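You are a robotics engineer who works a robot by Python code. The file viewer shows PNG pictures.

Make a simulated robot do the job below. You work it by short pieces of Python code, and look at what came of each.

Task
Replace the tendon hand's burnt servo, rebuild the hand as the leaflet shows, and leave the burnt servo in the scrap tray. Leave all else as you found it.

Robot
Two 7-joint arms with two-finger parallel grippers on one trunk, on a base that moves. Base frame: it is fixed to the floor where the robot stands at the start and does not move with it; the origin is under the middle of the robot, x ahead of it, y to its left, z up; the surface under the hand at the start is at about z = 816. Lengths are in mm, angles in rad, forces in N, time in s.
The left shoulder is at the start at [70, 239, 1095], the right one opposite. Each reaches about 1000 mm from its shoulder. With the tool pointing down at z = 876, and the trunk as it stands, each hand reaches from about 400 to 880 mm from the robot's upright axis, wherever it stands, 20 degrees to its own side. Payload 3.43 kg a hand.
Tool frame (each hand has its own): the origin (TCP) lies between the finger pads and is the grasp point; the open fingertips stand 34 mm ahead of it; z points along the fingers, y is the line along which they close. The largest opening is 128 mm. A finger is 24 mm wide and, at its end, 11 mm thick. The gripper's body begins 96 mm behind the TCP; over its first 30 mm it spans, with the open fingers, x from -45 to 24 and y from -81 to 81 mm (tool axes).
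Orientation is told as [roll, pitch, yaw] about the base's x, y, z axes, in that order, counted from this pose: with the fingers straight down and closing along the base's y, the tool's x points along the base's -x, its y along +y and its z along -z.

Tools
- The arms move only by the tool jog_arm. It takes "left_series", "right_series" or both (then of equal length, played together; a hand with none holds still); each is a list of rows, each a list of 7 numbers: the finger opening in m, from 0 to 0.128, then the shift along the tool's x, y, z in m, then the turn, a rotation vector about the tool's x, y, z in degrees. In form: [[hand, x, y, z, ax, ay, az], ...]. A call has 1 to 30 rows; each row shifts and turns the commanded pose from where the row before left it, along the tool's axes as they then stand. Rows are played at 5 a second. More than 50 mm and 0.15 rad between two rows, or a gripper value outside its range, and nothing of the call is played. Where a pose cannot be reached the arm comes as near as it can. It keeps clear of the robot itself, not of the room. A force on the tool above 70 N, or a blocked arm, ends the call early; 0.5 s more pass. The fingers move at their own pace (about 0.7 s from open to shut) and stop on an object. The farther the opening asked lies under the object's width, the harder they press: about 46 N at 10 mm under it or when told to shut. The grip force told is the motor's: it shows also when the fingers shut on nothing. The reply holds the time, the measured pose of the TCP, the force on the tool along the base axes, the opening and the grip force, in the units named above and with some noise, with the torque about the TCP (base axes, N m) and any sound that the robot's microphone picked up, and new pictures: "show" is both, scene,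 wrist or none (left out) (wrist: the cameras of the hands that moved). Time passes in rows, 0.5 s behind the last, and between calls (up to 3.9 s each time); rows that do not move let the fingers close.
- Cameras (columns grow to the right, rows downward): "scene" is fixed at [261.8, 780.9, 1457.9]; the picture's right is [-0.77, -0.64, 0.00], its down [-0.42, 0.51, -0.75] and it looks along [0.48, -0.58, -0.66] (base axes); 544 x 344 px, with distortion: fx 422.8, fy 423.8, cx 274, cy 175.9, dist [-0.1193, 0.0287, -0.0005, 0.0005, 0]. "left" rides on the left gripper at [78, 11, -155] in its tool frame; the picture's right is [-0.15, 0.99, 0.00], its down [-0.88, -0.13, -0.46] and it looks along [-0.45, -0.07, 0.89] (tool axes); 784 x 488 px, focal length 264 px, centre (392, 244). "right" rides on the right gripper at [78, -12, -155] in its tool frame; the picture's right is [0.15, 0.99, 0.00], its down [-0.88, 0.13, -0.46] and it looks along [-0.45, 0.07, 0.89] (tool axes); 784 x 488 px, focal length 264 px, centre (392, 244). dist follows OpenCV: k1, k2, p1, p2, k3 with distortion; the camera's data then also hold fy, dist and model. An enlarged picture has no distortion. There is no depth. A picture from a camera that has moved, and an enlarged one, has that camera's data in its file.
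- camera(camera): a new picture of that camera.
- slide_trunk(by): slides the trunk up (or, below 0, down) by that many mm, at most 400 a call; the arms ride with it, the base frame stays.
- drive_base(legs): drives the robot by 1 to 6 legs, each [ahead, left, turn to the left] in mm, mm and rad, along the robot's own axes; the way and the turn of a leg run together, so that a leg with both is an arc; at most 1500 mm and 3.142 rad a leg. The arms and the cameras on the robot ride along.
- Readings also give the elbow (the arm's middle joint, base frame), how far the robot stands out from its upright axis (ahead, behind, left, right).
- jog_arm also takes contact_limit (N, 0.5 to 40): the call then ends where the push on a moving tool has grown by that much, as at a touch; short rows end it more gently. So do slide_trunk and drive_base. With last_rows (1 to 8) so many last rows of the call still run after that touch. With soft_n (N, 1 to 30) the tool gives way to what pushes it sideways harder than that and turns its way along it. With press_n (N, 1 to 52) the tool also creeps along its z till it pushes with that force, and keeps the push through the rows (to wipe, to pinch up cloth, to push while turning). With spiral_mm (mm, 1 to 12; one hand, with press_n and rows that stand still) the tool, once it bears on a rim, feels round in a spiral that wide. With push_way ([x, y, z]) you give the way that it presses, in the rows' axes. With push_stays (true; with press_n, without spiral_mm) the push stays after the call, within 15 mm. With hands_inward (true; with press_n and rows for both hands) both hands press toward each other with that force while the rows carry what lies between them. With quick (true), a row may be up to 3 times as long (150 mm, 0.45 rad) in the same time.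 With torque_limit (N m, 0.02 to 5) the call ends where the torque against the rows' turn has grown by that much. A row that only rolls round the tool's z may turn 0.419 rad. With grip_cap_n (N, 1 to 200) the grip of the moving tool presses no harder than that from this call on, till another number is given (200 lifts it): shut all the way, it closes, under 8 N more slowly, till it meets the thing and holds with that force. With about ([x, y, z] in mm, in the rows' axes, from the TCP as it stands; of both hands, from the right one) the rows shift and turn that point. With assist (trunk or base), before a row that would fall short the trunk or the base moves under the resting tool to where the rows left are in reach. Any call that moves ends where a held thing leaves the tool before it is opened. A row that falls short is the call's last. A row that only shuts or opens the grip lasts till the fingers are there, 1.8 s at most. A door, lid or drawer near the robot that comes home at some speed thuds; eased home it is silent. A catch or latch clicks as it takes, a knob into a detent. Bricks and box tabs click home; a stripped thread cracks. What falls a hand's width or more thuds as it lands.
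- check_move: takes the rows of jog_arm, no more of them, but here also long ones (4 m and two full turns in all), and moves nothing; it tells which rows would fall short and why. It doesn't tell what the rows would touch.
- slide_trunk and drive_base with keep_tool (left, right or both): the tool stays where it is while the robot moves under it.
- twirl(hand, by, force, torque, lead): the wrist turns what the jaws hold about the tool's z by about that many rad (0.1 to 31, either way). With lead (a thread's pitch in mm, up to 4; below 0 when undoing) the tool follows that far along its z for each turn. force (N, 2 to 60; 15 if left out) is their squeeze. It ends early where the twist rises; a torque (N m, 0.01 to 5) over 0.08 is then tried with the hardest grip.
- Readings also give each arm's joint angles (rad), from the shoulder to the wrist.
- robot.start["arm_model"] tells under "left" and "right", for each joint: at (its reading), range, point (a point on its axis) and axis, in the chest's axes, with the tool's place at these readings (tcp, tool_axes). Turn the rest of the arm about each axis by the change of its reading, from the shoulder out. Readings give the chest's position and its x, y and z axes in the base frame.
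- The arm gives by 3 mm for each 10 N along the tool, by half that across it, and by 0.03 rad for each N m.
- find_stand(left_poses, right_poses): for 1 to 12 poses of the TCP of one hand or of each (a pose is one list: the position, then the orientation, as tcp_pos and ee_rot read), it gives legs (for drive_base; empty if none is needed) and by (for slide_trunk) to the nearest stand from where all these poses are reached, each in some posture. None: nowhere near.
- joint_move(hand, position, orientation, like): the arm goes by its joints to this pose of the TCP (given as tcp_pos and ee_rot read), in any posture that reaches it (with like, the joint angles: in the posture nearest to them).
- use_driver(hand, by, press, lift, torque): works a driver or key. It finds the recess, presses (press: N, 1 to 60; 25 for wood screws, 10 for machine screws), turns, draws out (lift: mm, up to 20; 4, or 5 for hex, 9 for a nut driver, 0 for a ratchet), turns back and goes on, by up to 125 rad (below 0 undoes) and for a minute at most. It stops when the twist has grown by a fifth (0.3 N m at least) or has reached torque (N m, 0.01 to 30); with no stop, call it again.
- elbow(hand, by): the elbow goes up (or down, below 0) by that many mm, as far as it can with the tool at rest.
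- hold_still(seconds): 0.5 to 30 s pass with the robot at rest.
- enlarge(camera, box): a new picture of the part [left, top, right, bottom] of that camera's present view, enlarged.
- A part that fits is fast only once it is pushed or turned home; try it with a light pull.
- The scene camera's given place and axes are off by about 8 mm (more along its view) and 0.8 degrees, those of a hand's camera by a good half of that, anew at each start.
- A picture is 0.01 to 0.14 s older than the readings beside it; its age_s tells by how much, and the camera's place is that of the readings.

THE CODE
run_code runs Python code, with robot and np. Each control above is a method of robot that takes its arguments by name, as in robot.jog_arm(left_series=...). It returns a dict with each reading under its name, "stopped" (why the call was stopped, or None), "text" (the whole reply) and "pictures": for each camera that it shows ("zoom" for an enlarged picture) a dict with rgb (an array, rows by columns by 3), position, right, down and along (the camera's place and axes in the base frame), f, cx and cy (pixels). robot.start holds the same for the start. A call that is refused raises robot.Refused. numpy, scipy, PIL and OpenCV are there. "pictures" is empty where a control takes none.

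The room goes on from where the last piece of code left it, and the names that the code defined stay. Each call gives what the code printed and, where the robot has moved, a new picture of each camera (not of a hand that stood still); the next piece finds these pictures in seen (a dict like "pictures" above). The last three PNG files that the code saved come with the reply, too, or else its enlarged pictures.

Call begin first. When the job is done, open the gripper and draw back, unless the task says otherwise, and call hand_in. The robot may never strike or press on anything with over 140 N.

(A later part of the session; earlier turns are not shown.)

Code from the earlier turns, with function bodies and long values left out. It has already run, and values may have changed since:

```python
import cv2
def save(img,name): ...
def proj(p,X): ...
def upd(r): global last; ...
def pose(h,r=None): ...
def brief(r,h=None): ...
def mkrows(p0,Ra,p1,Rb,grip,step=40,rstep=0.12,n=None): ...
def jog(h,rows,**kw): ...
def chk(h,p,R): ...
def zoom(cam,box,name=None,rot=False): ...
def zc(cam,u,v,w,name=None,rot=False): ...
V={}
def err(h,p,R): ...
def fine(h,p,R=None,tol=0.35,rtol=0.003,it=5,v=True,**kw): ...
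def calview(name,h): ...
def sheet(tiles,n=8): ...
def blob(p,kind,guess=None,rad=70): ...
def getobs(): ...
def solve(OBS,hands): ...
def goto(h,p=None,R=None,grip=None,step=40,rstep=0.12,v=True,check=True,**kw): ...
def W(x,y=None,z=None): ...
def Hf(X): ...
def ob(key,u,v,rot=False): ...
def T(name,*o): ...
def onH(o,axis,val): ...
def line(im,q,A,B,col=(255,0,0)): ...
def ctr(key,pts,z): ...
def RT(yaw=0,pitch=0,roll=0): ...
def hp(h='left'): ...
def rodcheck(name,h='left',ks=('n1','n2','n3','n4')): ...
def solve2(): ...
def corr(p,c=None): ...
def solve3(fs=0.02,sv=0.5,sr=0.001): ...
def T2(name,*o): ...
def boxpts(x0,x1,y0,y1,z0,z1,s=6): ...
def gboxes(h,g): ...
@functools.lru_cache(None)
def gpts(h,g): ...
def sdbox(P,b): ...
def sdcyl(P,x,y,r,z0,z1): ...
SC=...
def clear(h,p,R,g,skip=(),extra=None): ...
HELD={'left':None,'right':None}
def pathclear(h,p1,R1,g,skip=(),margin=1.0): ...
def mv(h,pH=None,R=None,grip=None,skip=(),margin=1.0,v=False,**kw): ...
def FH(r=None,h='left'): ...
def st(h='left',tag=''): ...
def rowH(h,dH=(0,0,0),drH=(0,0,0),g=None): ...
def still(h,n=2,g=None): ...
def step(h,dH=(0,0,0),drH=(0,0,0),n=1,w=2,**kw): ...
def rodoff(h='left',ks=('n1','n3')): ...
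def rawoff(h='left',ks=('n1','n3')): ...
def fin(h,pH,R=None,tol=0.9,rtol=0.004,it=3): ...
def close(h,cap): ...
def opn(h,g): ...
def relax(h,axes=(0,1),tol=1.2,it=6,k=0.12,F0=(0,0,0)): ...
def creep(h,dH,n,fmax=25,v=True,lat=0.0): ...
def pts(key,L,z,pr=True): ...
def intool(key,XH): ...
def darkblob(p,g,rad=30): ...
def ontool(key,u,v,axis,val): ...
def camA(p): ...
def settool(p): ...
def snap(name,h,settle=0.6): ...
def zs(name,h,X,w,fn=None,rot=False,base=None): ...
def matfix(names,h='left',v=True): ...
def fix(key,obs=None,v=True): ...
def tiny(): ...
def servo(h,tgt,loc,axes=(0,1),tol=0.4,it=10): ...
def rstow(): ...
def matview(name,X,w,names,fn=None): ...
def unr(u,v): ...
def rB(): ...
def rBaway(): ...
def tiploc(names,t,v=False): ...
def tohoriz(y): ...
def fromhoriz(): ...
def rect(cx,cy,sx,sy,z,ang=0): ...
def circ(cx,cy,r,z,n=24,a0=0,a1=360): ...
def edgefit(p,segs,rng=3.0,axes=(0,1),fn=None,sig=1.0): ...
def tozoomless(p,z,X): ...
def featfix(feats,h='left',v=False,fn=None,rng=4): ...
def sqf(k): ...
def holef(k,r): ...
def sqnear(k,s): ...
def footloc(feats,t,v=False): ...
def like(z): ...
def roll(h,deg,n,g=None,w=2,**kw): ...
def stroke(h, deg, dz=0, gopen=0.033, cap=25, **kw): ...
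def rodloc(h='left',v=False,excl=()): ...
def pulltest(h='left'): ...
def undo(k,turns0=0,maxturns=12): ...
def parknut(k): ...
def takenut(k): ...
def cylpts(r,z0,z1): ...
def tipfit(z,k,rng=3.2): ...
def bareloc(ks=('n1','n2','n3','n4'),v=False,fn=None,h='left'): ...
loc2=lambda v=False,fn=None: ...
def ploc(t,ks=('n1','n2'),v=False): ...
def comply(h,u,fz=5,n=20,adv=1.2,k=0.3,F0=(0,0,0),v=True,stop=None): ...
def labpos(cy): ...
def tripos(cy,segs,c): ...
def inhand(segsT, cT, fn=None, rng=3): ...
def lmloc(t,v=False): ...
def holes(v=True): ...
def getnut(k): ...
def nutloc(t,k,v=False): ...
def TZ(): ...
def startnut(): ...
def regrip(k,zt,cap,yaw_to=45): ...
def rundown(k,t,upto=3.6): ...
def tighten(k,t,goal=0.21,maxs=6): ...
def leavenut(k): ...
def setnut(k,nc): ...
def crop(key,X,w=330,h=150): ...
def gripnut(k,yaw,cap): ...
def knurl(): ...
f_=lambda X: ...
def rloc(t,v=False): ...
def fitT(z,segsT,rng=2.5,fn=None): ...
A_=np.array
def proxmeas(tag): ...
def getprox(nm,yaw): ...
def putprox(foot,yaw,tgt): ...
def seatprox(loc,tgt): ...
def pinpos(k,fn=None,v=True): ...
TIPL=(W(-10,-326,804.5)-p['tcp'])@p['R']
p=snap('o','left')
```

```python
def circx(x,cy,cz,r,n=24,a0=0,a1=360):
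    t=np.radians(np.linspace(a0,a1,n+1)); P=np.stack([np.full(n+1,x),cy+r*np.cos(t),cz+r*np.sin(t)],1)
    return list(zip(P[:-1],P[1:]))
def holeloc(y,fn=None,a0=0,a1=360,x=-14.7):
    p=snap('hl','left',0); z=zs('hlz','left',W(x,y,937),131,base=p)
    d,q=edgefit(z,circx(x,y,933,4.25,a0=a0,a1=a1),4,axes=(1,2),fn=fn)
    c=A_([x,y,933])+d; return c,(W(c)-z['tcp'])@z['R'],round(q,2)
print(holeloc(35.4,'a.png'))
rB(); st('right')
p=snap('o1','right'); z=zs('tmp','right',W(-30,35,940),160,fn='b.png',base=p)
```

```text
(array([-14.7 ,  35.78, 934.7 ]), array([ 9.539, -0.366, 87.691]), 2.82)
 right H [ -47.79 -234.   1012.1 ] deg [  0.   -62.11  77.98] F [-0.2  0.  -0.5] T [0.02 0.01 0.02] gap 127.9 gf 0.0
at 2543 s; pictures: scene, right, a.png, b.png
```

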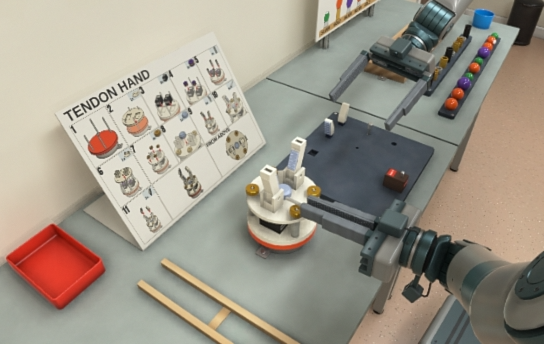

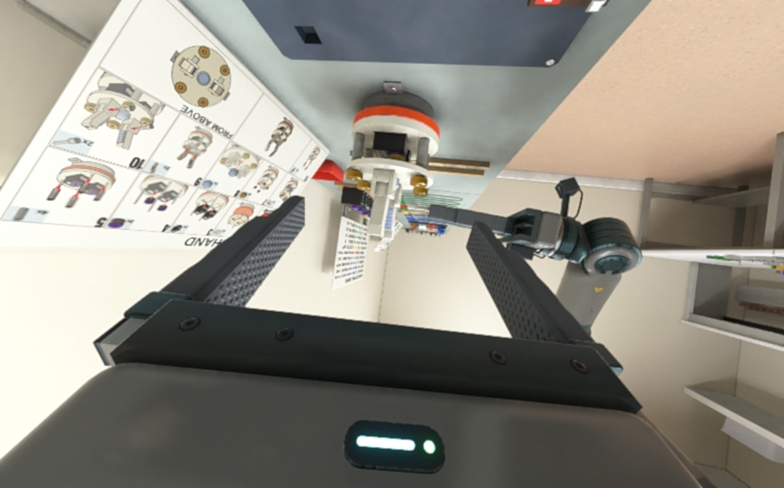

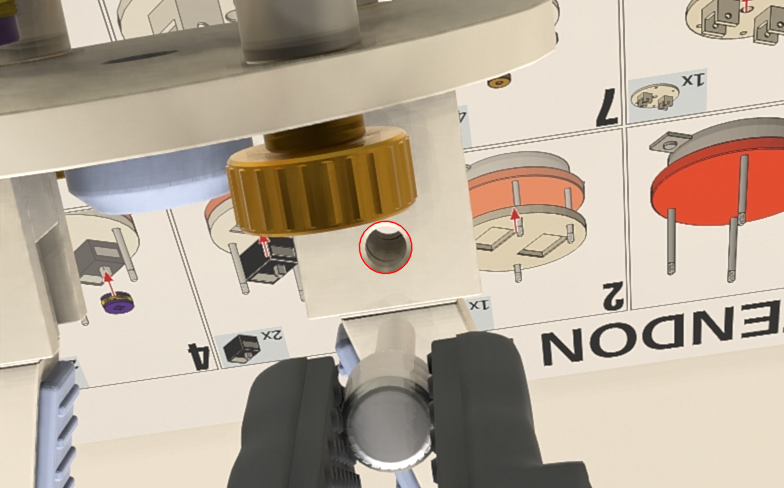

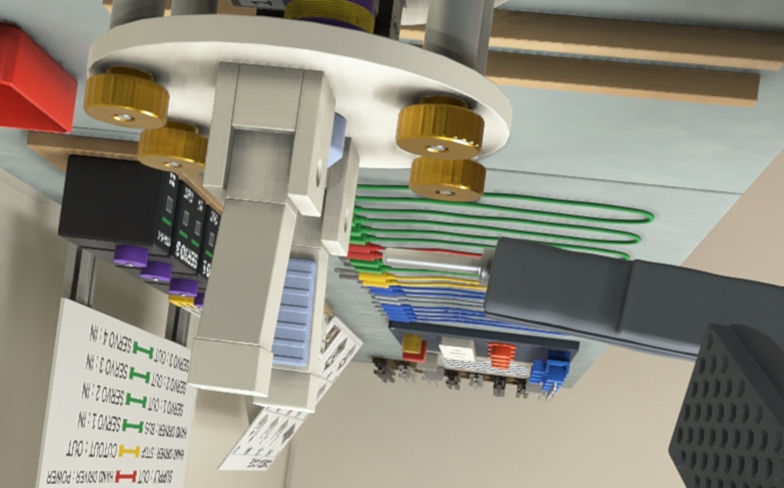

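```python
z=zs('sv','right',W(-35,35,940),110,fn='b.png',base=V['o1'])
print(z['rgb'].shape, z['f'])
for nm,X in (('hole',(-14.7,35.6,934.5)),):
    print(nm,proj(corr(z),W(X)))
pl=V['hl']; 
for t in (TIPL,A_([2.2,0,40])):
    X=pl['tcp']+pl['R']@t; print(Hf(X).round(2),proj(corr(z),X))
```

```text
(488, 784, 3) 1877.7
hole [306.025 208.215]
[-30.43  36.09 945.96] [364.982 263.421]
[-61.58  36.   946.15] [495.943 278.882]
at 2543 s; pictures: b.png
```

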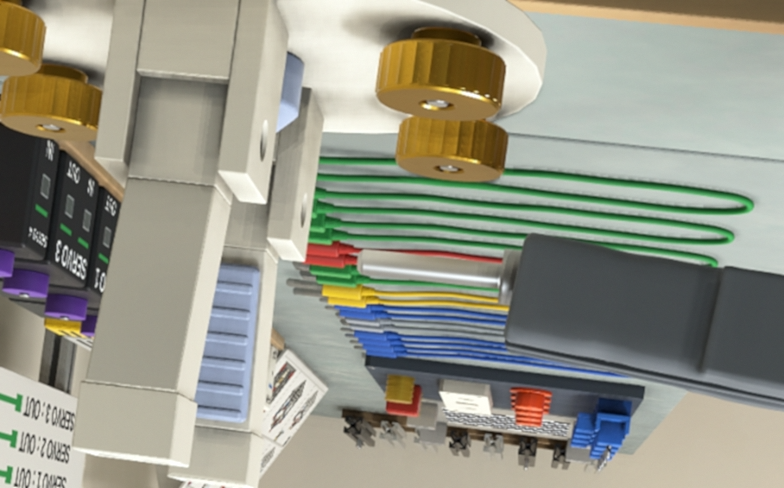

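```python
step('left',(0,-0.3,-11.3),w=3,contact_limit=3); step('left',(10,0,0),w=3,contact_limit=2); st()
def side(fn='b.png',y=35):
    p=snap('o1','right',0); z=zs('sv','right',W(-35,y,937),110,fn=fn,base=p); return z
z=side()
p=snap('o','left',0); z=zs('t','left',W(-15,35.4,935),131,fn='a.png',base=p)
```

```text
left H [-89.91  36.72 939.  ] deg [ -4.64 -85.14   4.93] F [ 0.2 -0.2 -0.1] T [-0.01  0.03 -0.02] gap 11.3 gf 45.9
at 2546 s; pictures: scene, left, b.png, a.png
```

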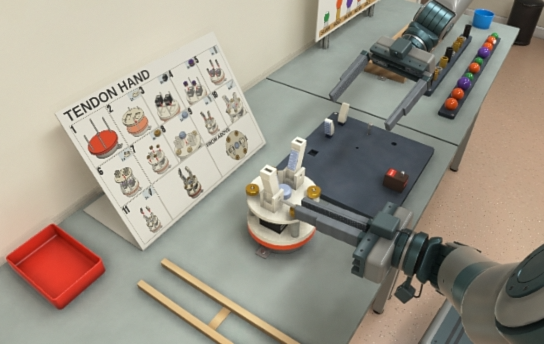

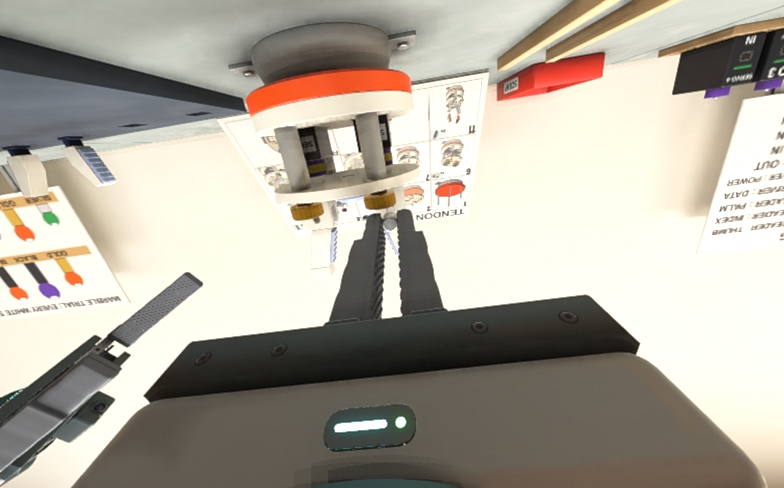

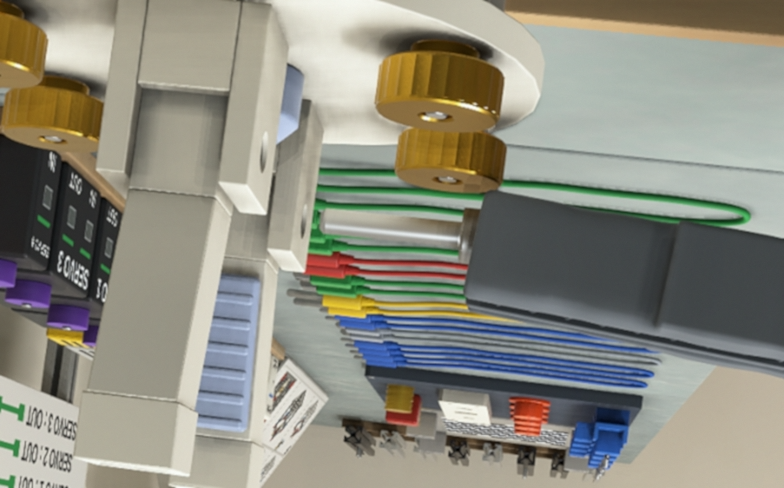

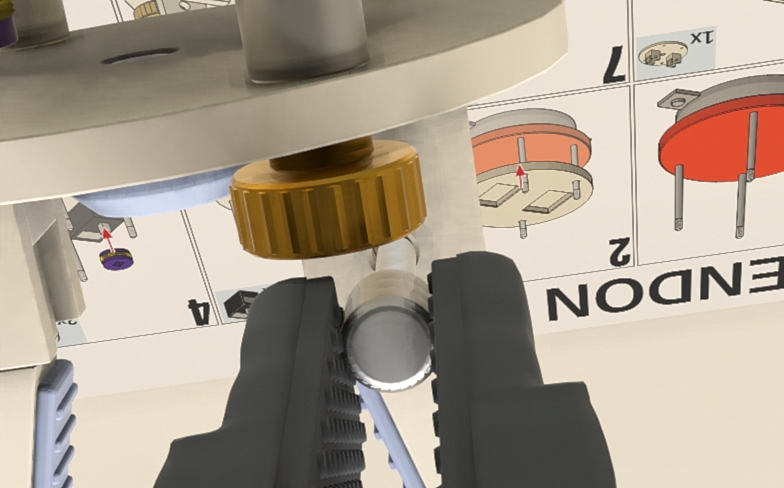

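```python
step('left',(0,-0.5,0),w=2)
comply('left',(1,0,0),fz=4,n=10,adv=1.2,k=0.25)
z=side(); p=snap('o','left',0); z=zs('t','left',W(-15,35.4,935),131,fn='a.png',base=p)
```

```text
[-87.19  35.84 941.4 ] [-0.1  0.1 -0.3]  
[-87.54  35.28 940.9 ] [-0.1 -0.4 -0.5]  
[-85.97  36.93 939.2 ] [ 0.1 -0.1 -0.3]  
[-84.03  38.24 940.1 ] [-0.2  0.1 -0.1]  
[-84.45  37.07 941.5 ] [-0.5  0.  -0.3]  
[-84.15  37.04 941.6 ] [-2.2 -0.6 -1.6]  
[-81.87  37.72 940.2 ] [-1.4 -0.7 -1.1]  
[-81.87  37.72 940.2 ] [ 0.8 -1.  -0.5]  
[-81.35  36.86 940.2 ] [ 0.1 -0.1 -0. ]  
[-79.38  34.55 939.3 ] [-0.2  0.2  0.5]
at 2554 s; pictures: scene, left, b.png, a.png
```

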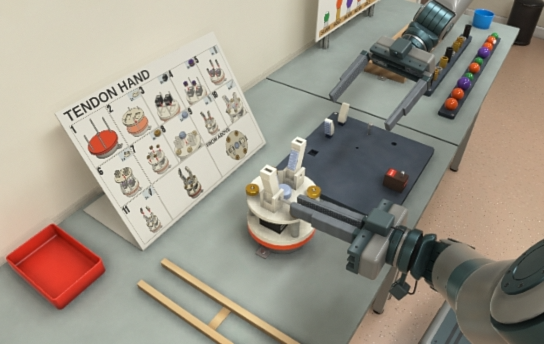

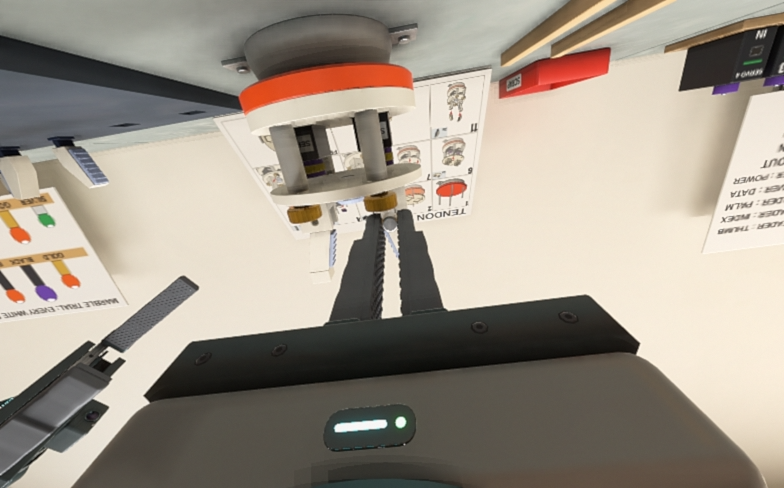

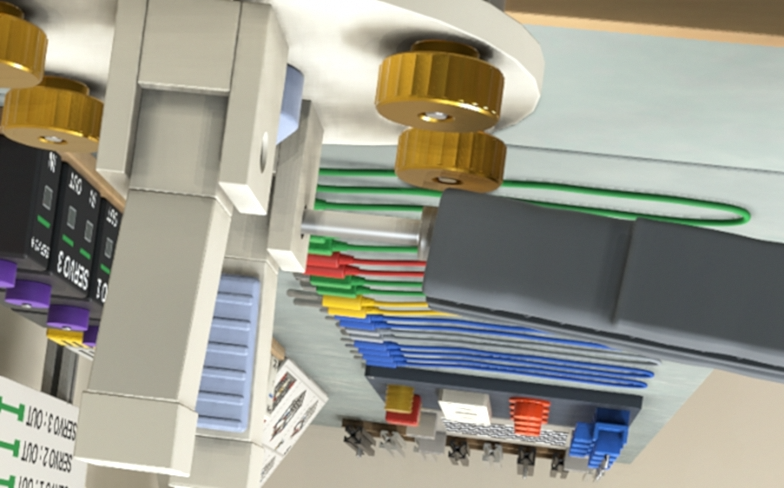

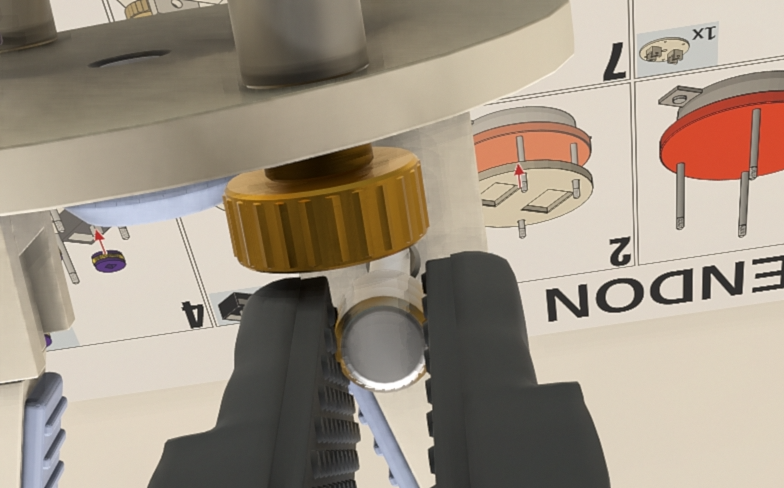

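```python
comply('left',(1,0,0),fz=7,n=26,adv=1.6,k=0.2)
z=side(); p=snap('o','left',0); z=zs('t','left',W(-15,35.4,935),131,fn='a.png',base=p)
```

```text
[-78.01  36.12 940.5 ] [-0.6  0.7 -0.9]  
[-77.5   36.17 941.4 ] [-0.8  0.8 -1.6]  
[-74.11  34.92 939.4 ] [-0.4  0.4 -0.6]  
[-72.45  35.45 939.6 ] [-0.5  0.5  0.1]  
[-72.41  36.86 939.8 ] [-0.1  0.3  0.1]  
[-70.53  36.57 940.1 ] [-0.1  0.1 -0.2]  
[-68.47  36.06 939.2 ] [-0.2  0.7  0.9]  
[-67.11  35.62 940.5 ] [-0.5  0.3  0. ]  
[-65.33  35.24 939.7 ] [-0.2  0.2  0.4]  
[-63.36  35.84 942.  ] [ 0.1 -0.1 -0. ]  
[-61.63  36.07 938.6 ] [-0.  -0.5 -0.3]  
[-59.32  37.04 939.2 ] [-0.4 -0.1  0.5]  
[-58.71  36.17 939.1 ] [ 0.  -1.1  0.1]  
[-57.85  35.68 940.9 ] [-0.4 -1.4 -1.3]  
[-57.36  36.54 939.7 ] [ 0.2 -0.3 -0.4]  
[-54.39  36.14 939.2 ] [-0.7  0.9  0.2]  
[-53.55  36.45 941.  ] [-0.1  1.   0.2]  
[-51.15  36.31 939.  ] [-1.4  0.6 -0.1]  
[-51.11  36.71 938.9 ] [-2.1 -1.1  0.8]  
[-51.11  36.71 939.  ] [-5.2 -0.8  0.4]  
[-51.11  36.71 939.  ] [-6.4 -0.1 -0.2]
at 2569 s; pictures: scene, left, b.png, a.png
```

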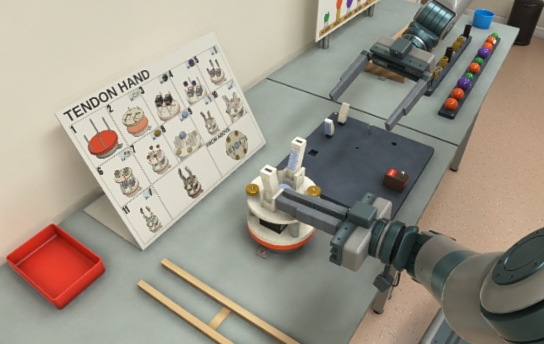

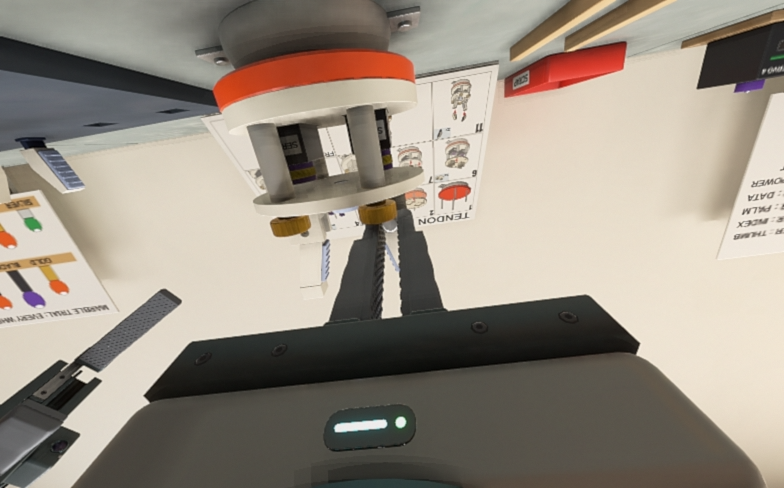

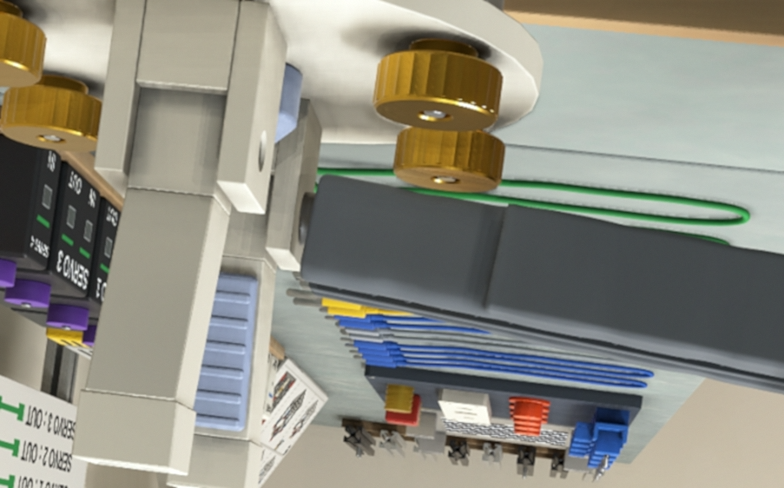

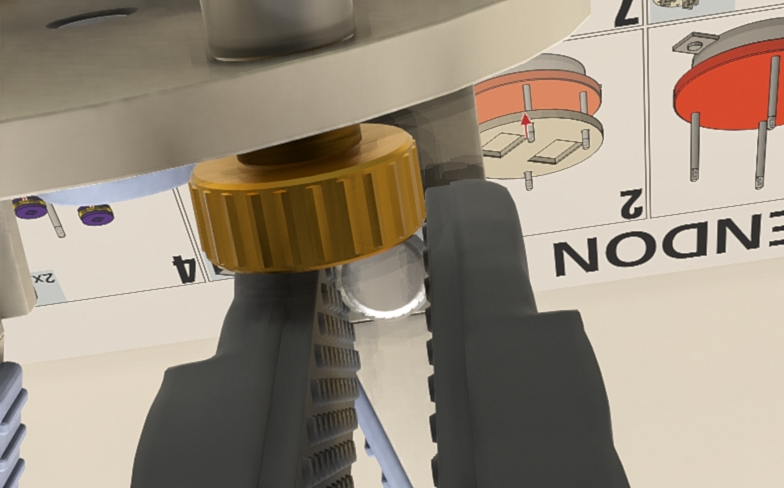

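```python
relax('left',(0,1,2),tol=1.0,k=0.15,F0=(-1.5,0,0)); opn('left',0.026); HELD['left']=None; st()
step('left',(-25,0,2),n=2,w=2,contact_limit=4); step('left',(-20,0,10),w=3); st()
SC['pinL']=('b',(-29.5,-15,29,42,926,940))
z=side(); p=snap('o','left',0); z=zs('t','left',W(-15,35.4,935),131,fn='a.png',base=p)
```

```text
relaxed 5 left H [-51.71  35.77 941.2 ] deg [ -1.55 -85.26   1.78] F [-2.5  1.  -1.1] T [0.01 0.12 0.03] gap 11.3 gf 46.2  
 left H [-48.94  34.38 940.3 ] deg [ -2.23 -85.03   2.58] F [-0.8  0.1 -0.3] T [ 0.03 -0.   -0.02] gap 26.7 gf 0.0  
 left H [-92.96  35.42 953.7 ] deg [ -2.29 -85.03   2.52] F [-0.   0.   0.5] T [-0.04  0.02 -0.02] gap 26.7 gf 0.1
at 2578 s; pictures: scene, left, b.png, a.png
```

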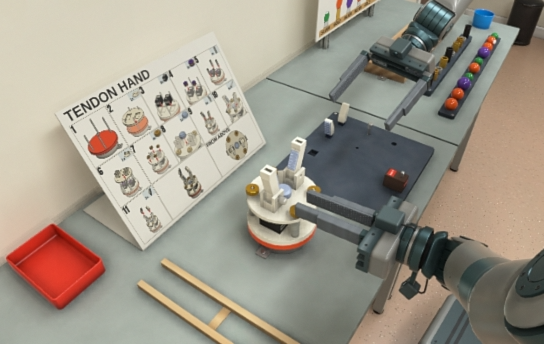

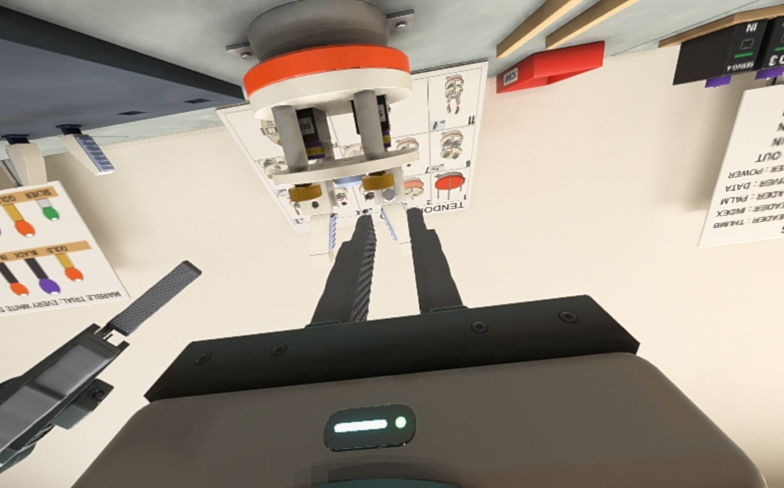

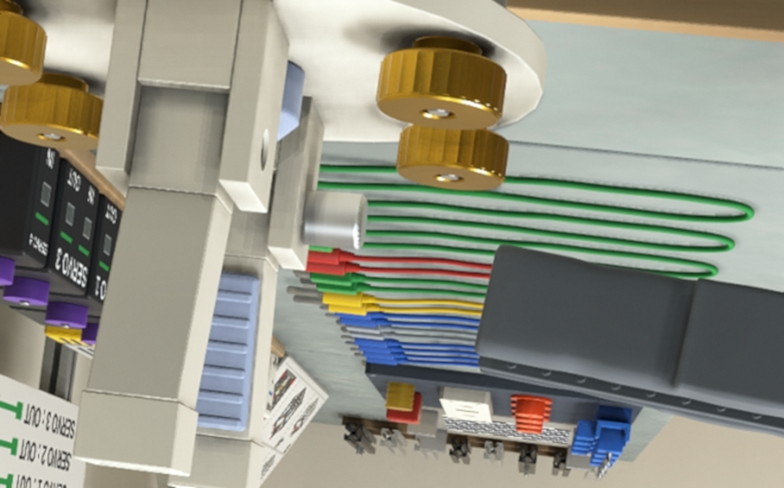

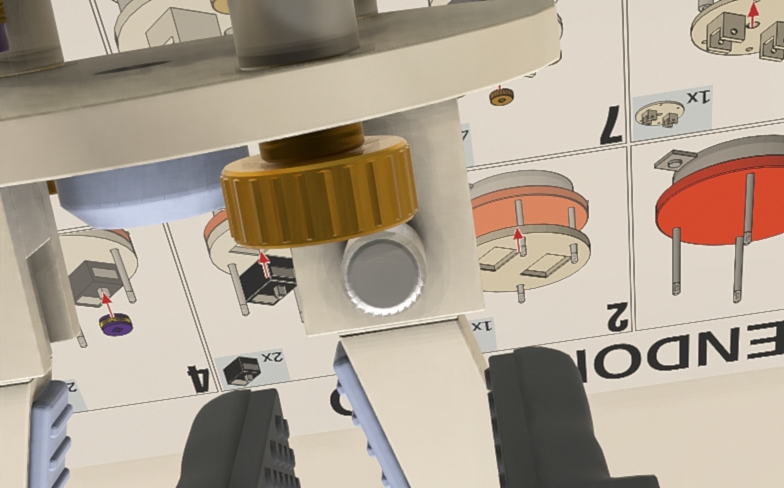

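```python
z0=side(None)
jog('left',still('left',5,0.002)); st()
mv('left',(-72,35.8,941.5),RT(0,-85),v=True)
comply('left',(1,0,0),fz=6,n=14,adv=1.5,k=0.0)
step('left',(-20,0,3),w=3); step('left',(-20,0,10),w=3); st()
z1=side(None)
def crop(z,c=(320,220),s=(130,100),k=3): return cv2.resize(z['rgb'][c[1]-s[1]//2*1:c[1]+s[1]//2,c[0]-s[0]//2:c[0]+s[0]//2],None,fx=k,fy=k,interpolation=cv2.INTER_CUBIC)
save(np.hstack([crop(z0),crop(z1)]),'a.png')
```

```text
left H [-93.48  35.17 953.3 ] deg [ -2.86 -84.91   3.04] F [-0.1  0.1 -0.1] T [-0.01 -0.01  0.02] gap 0.0 gf 31.5  
 left H [-71.76  37.29 941.8 ] deg [ -0.69 -85.43   0.86] F [ 0.5 -0.6  0. ] T [-0.   -0.02 -0.01] gap 0.0 gf 31.9  
   clearance (5.2, 'n2')
[-70.09  37.93 941.4 ] [ 0.3 -0.  -0.3]  
[-68.48  36.96 939.9 ] [0.1 0.2 0.2]  
[-68.28  37.95 939.4 ] [-0.2 -0.  -0.2]  
[-67.08  37.83 940.  ] [ 0.1 -0.  -0.1]  
[-66.74  38.19 939.7 ] [ 0.2  0.1 -0.2]  
[-65.24  35.23 940.3 ] [0.2 0.1 0.2]  
[-63.15  36.92 940.8 ] [0.2 0.5 0.1]  
[-63.8   36.49 939.9 ] [-0.4  0.2 -0.2]  
[-63.8   36.49 939.9 ] [-3.   0.1 -0.3]  
[-63.69  36.58 939.9 ] [-5.4 -0.2  1.2]  
[-63.69  36.58 939.8 ] [-7.2 -0.5  2.3]  
[-63.69  36.58 939.8 ] [-6.3  0.2  2. ]  
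[-63.69  36.58 939.8 ] [-5.9 -0.6  1.5]  
[-63.69  36.58 939.8 ] [-5.7 -0.5  1.7]  
 left H [-98.45  36.78 951.2 ] deg [ -0.34 -85.26   0.57] F [-0.7 -0.1  0.2] T [ 0.03 -0.   -0.01] gap 0.0 gf 32.0
at 2592 s; pictures: scene, left, a.png
```

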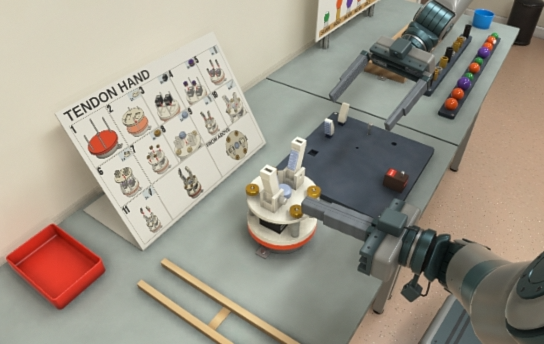

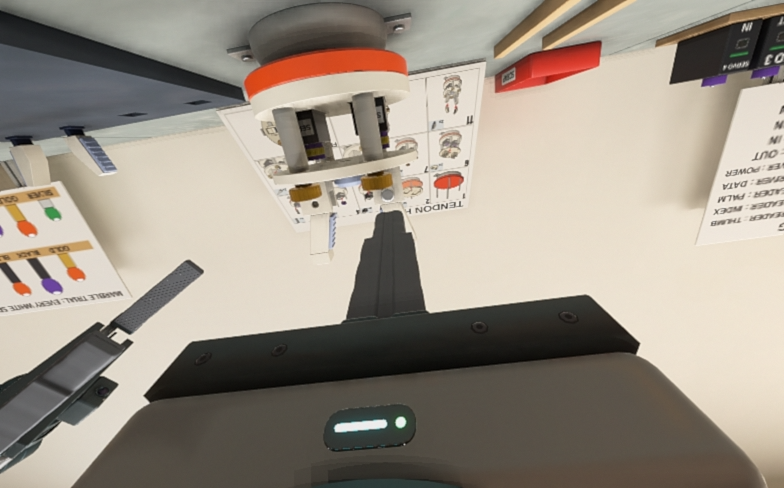

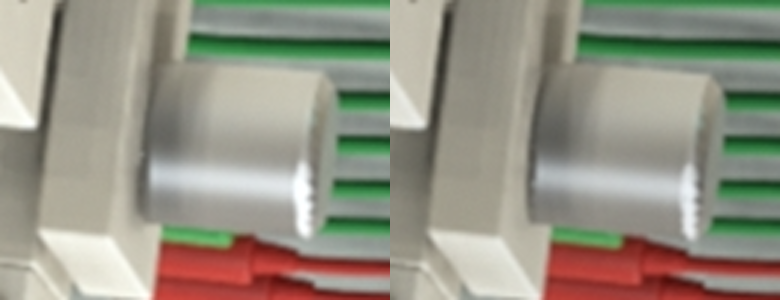

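```python
rBaway(); fromhoriz()
mv('left',(-4,-395,960),RT(0,5),grip=0.026,v=True)
fin('left',(-4,-394.5,895),RT(0,5),rtol=0.003); st()
c,t=pinpos('pin1','a.png')
```

```text
left H [  -6.12 -398.04  958.6 ] deg [0.4  5.1  0.06] F [ 0.1 -0.4 -0.1] T [-0.01 -0.03 -0.01] gap 25.7 gf 0.1  
   clearance (74.5, 'tipLp')
 left H [  -3.3  -394.01  893.2 ] deg [-0.4   5.33 -0.06] F [ 0.4 -0.5  0.1] T [0.   0.02 0.02] gap 25.7 gf 0.1  
  feat (-80, -396, 816.8) [-0.46  0.5   0.  ] q 2.35
  feat (70, -246, 816.8) [0.26 0.62 0.  ] q 6.20
  feat (70, -166, 816.8) [0.35 0.56 0.  ] q 6.46
fix mf 3 rms 0.06 true tcp [  -2.98 -395.3   893.86] deg [-0.32  5.28  0.07]
head [  -8.84 -395.86  849.  ] r 6.2 q 3.22 in tool [ 1.7  -0.3  45.21] true tcp [  -2.98 -395.3   893.86]
at 2609 s; pictures: scene, right, left, a.png
```

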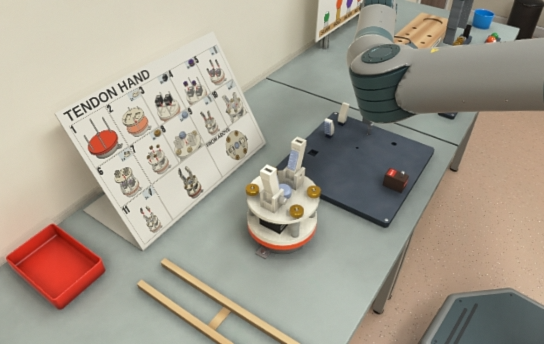

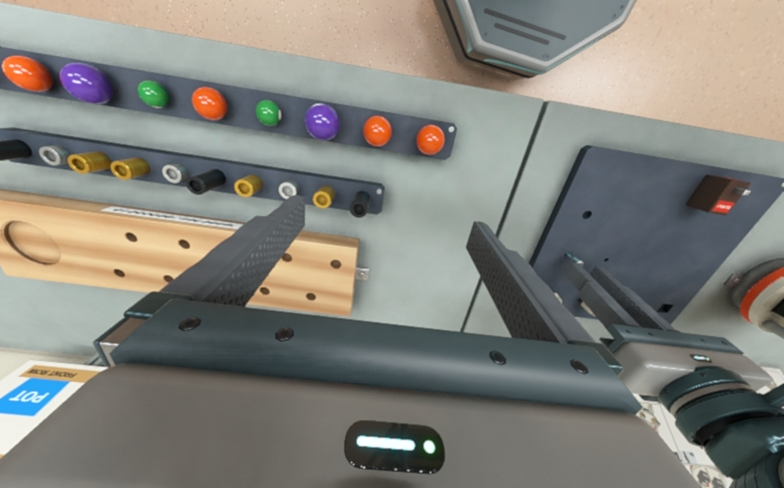

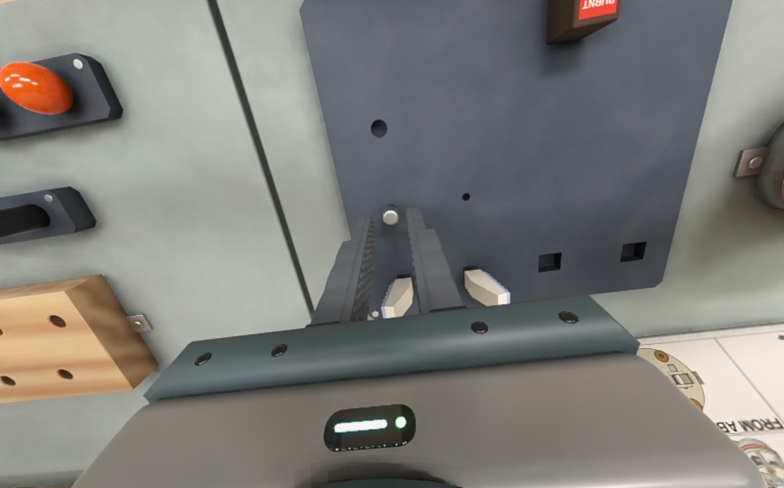

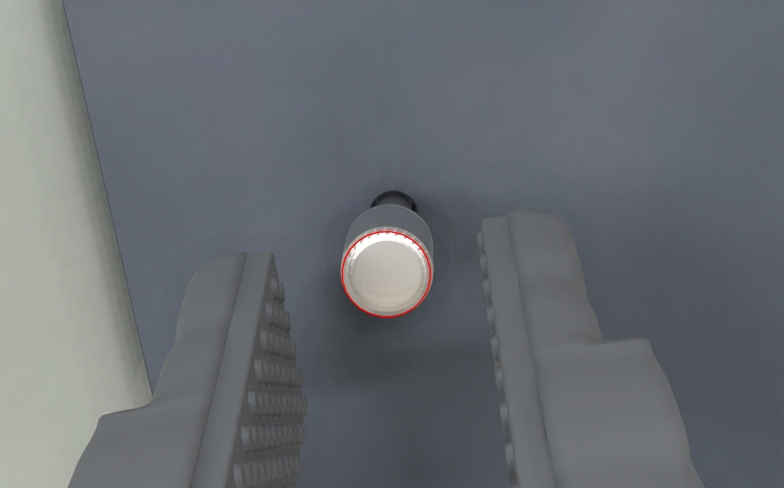

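```python
step('left',(-0.3,-0.4,-18.5),n=2,w=3,contact_limit=3); st()
c,t=pinpos('pin1',v=False)
if abs(t[2]-26.5)>1 or abs(t[1])>0.7: step('left',(0,t[1],-(t[2]-26.5)*0.8),w=3); c,t=pinpos('pin1',v=False)
close('left',45); st(); relax('left',(0,1,2),tol=1.0,k=0.2)
c,t=pinpos('pin1','a.png',v=False); p=V['mf']; TIPR=(W(-10,-396,804.5)-p['tcp'])@p['R']; print('tip if on the hole axis',TIPR.round(2))
creep('left',(0,0,3),6,fmax=8,lat=0.2,v=True); step('left',(0,0,25),w=3); st(); del SC['pinRp']
HELD['left']=boxpts(-4,10,-6,6,20,73)
p=snap('pinR_in2','left'); z=zs('pinR_in2','left',p['tcp']+p['R']@A_([2,0,45]),131,fn='b.png',base=p)
```

```text
left H [  -4.07 -392.72  875.6 ] deg [-0.52  5.39 -0.06] F [ 0.5  0.3 -0.3] T [-0.   -0.02  0.04] gap 25.7 gf 0.1  
head [  -9.08 -396.76  849.  ] r 6.2 q 3.3 in tool [ 1.72 -0.91 28.54] true tcp [  -4.74 -395.59  877.25]
head [  -9.17 -396.85  849.  ] r 6.2 q 3.33 in tool [ 2.01  0.49 26.47] true tcp [  -4.71 -397.1   875.18]
 left H [  -3.34 -395.41  873.2 ] deg [-0.4   5.39  0.06] F [-0.2 -0.1 -0.2] T [-0.01 -0.02 -0.02] gap 11.2 gf 45.5  
relaxed 0 left H [  -3.34 -395.41  873.2 ] deg [-0.4   5.39  0.06] F [-0.2 -0.1 -0.2] T [-0.01 -0.02 -0.02] gap 11.2 gf 45.5  
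head [  -8.66 -397.54  849.  ] r 5.6 q 2.86 in tool [ 1.11 -0.11 26.51] true tcp [  -5.08 -397.23  875.29]
tip if on the hole axis [-1.72  1.76 70.92]
[  -4.93 -396.25  876.4 ] [0.6 0.3 0.2] 11.2  
[  -4.07 -393.73  879.5 ] [ 0.  -0.1 -0.2] 11.2  
[  -3.22 -394.22  882.4 ] [-0.2  0.2 -0.2] 11.2  
[  -5.56 -395.49  885.6 ] [ 0.6 -0.1 -0.2] 11.2  
[  -5.07 -396.64  888.5 ] [-0.  -0.1  0.2] 11.2  
[  -4.6  -396.89  890.5 ] [-0.  -0.4 -0.4] 11.2  
 left H [  -4.61 -395.08  915.8 ] deg [-0.4   5.39  0.06] F [-0.3 -0.   0.1] T [ 0.    0.01 -0.02] gap 11.2 gf 46.3
at 2620 s; pictures: scene, left, a.png, b.png
```

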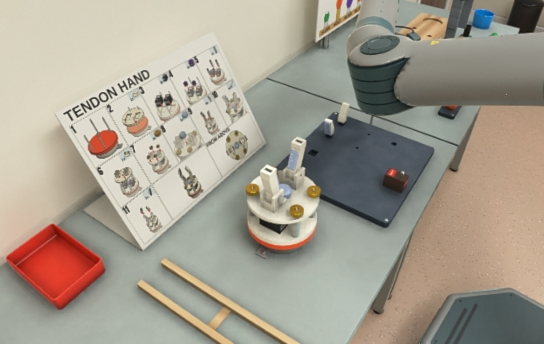

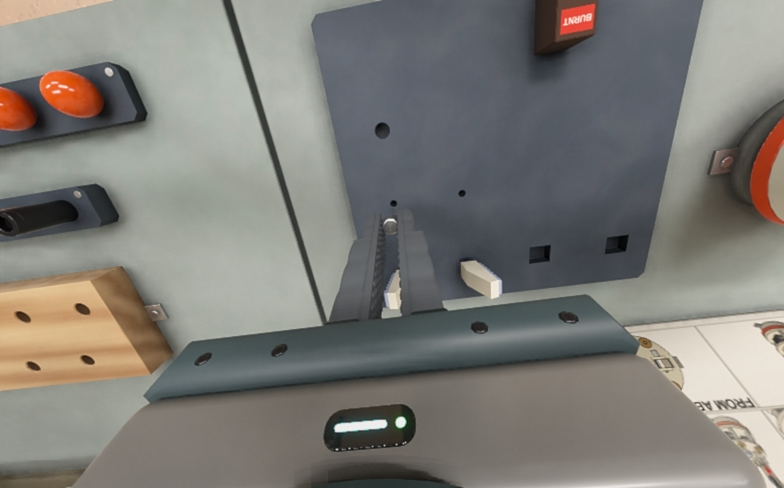

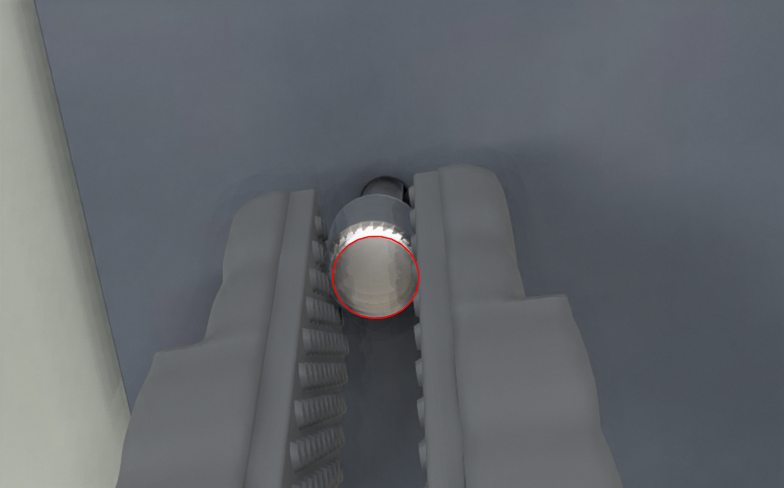

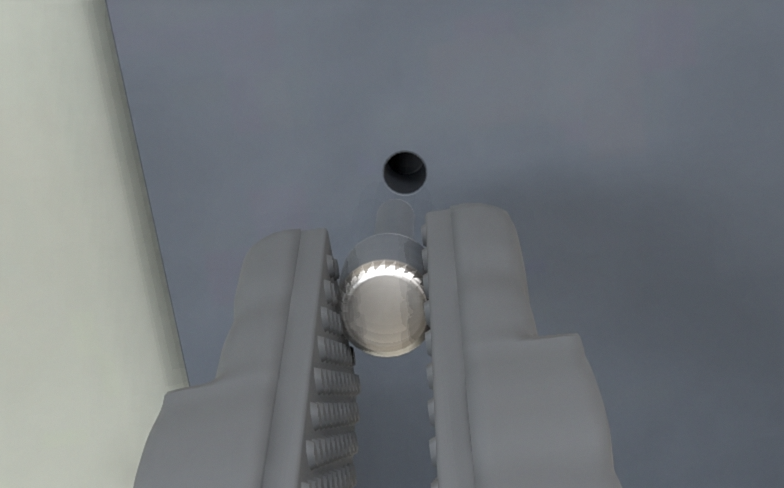

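```python
mv('left',(-4,-395,1000),RT(0,0)); tohoriz(-36.3)
fin('left',(-101,-36.3,950),RT(-1.5,-85),rtol=0.003); st()
print(holeloc(-36.3,'a.png'))
rB(); z=side(y=-36)
```

```text
left H [-105.36  -36.39  954.2 ] deg [ -0.57 -85.49   0.52] F [-0.7 -0.4  0.2] T [-0.01  0.03 -0.02] gap 11.2 gf 45.6  
   clearance (15.4, 'n1')
[0.461, 1.098, -1.639, 2.061, -1.098, -1.415, 2.133]
 left H [-101.23  -37.31  949.8 ] deg [ -1.2  -85.08   0.  ] F [ 0.1  0.3 -0.4] T [-0.02  0.02 -0.01] gap 11.2 gf 46.0  
(array([-14.7 , -36.28, 935.36]), array([ 9.463,  2.826, 88.872]), 2.95)
at 2637 s; pictures: scene, right, left, a.png, b.png
```

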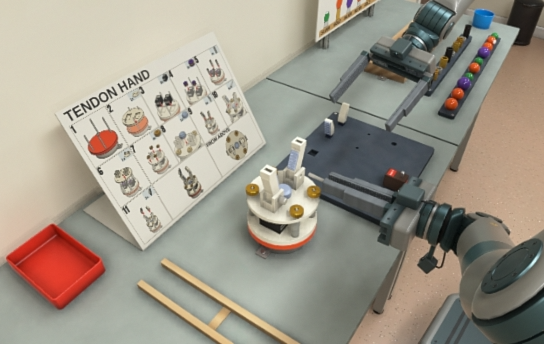

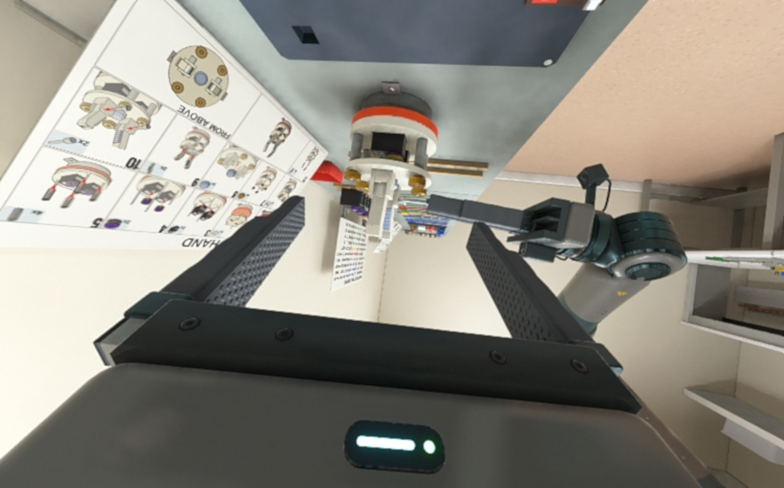

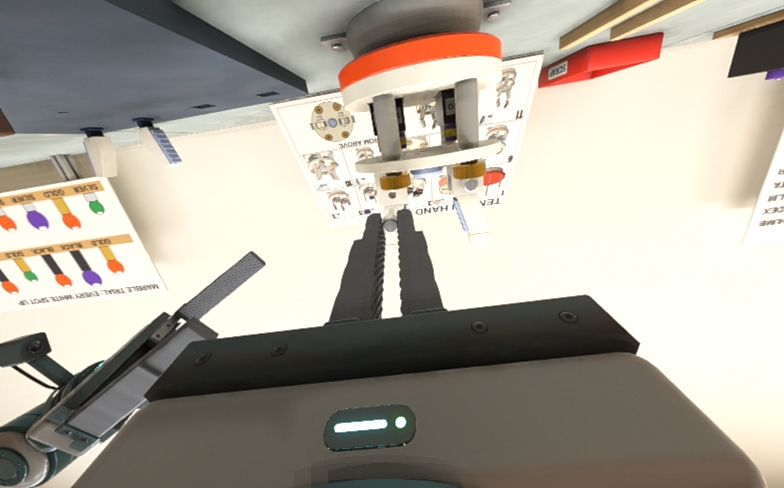

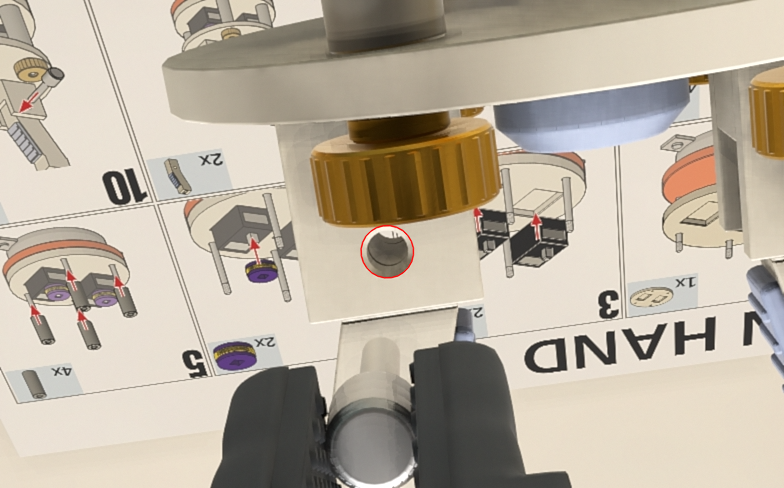

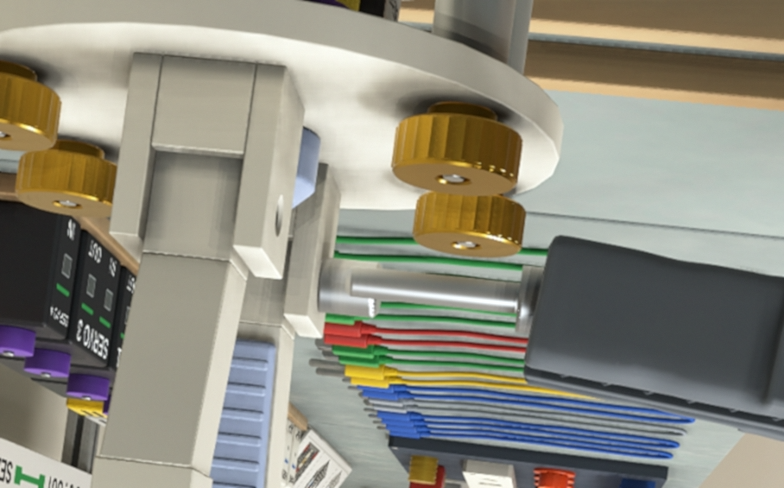

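```python
h=onH(('sv',280,215),1,-36.3); a=onH(('sv',351,282.5),1,-37.5); b=onH(('sv',520,299),1,-37.5)
print(h.round(2),a.round(2),b.round(2),'slope deg',np.degrees(np.arctan2(a[2]-b[2],a[0]-b[0])))
tt=ontool('hlz',381.5,353,2,71.5); hh=ontool('hlz',373,444,2,26); print(tt.round(2),hh.round(2))
z=V['hlz']; print(Hf(z['tcp']+z['R']@tt).round(2),Hf(z['tcp']+z['R']@hh).round(2))
```

```text
[-13.85 -36.3  934.31] [-29.95 -37.5  946.44] [-63.25 -37.5  946.16] slope deg 0.4884361041168385
[-1.27  0.21 71.5 ] [ 2.83 -0.17 26.  ]
[-31.15 -38.51 947.54] [-76.83 -37.86 947.32]
at 2637 s; pictures: none, as the robot has not moved
```

```python
step('left',(0,1.3,-6),drH=(0,0.3,0.7),w=2); step('left',(0,0,-5.8),w=3,contact_limit=3); step('left',(12,0,0),w=3,contact_limit=2); st()
z=side(y=-36); p=snap('o','left',0); z=zs('t','left',W(-15,-36.3,935),131,fn='a.png',base=p)
```

```text
left H [-90.8  -35.56 937.5 ] deg [ -2.06 -84.97   1.2 ] F [-0.3 -0.1 -0.2] T [ 0.01 -0.    0.03] gap 11.2 gf 46.0
at 2640 s; pictures: scene, left, b.png, a.png
```

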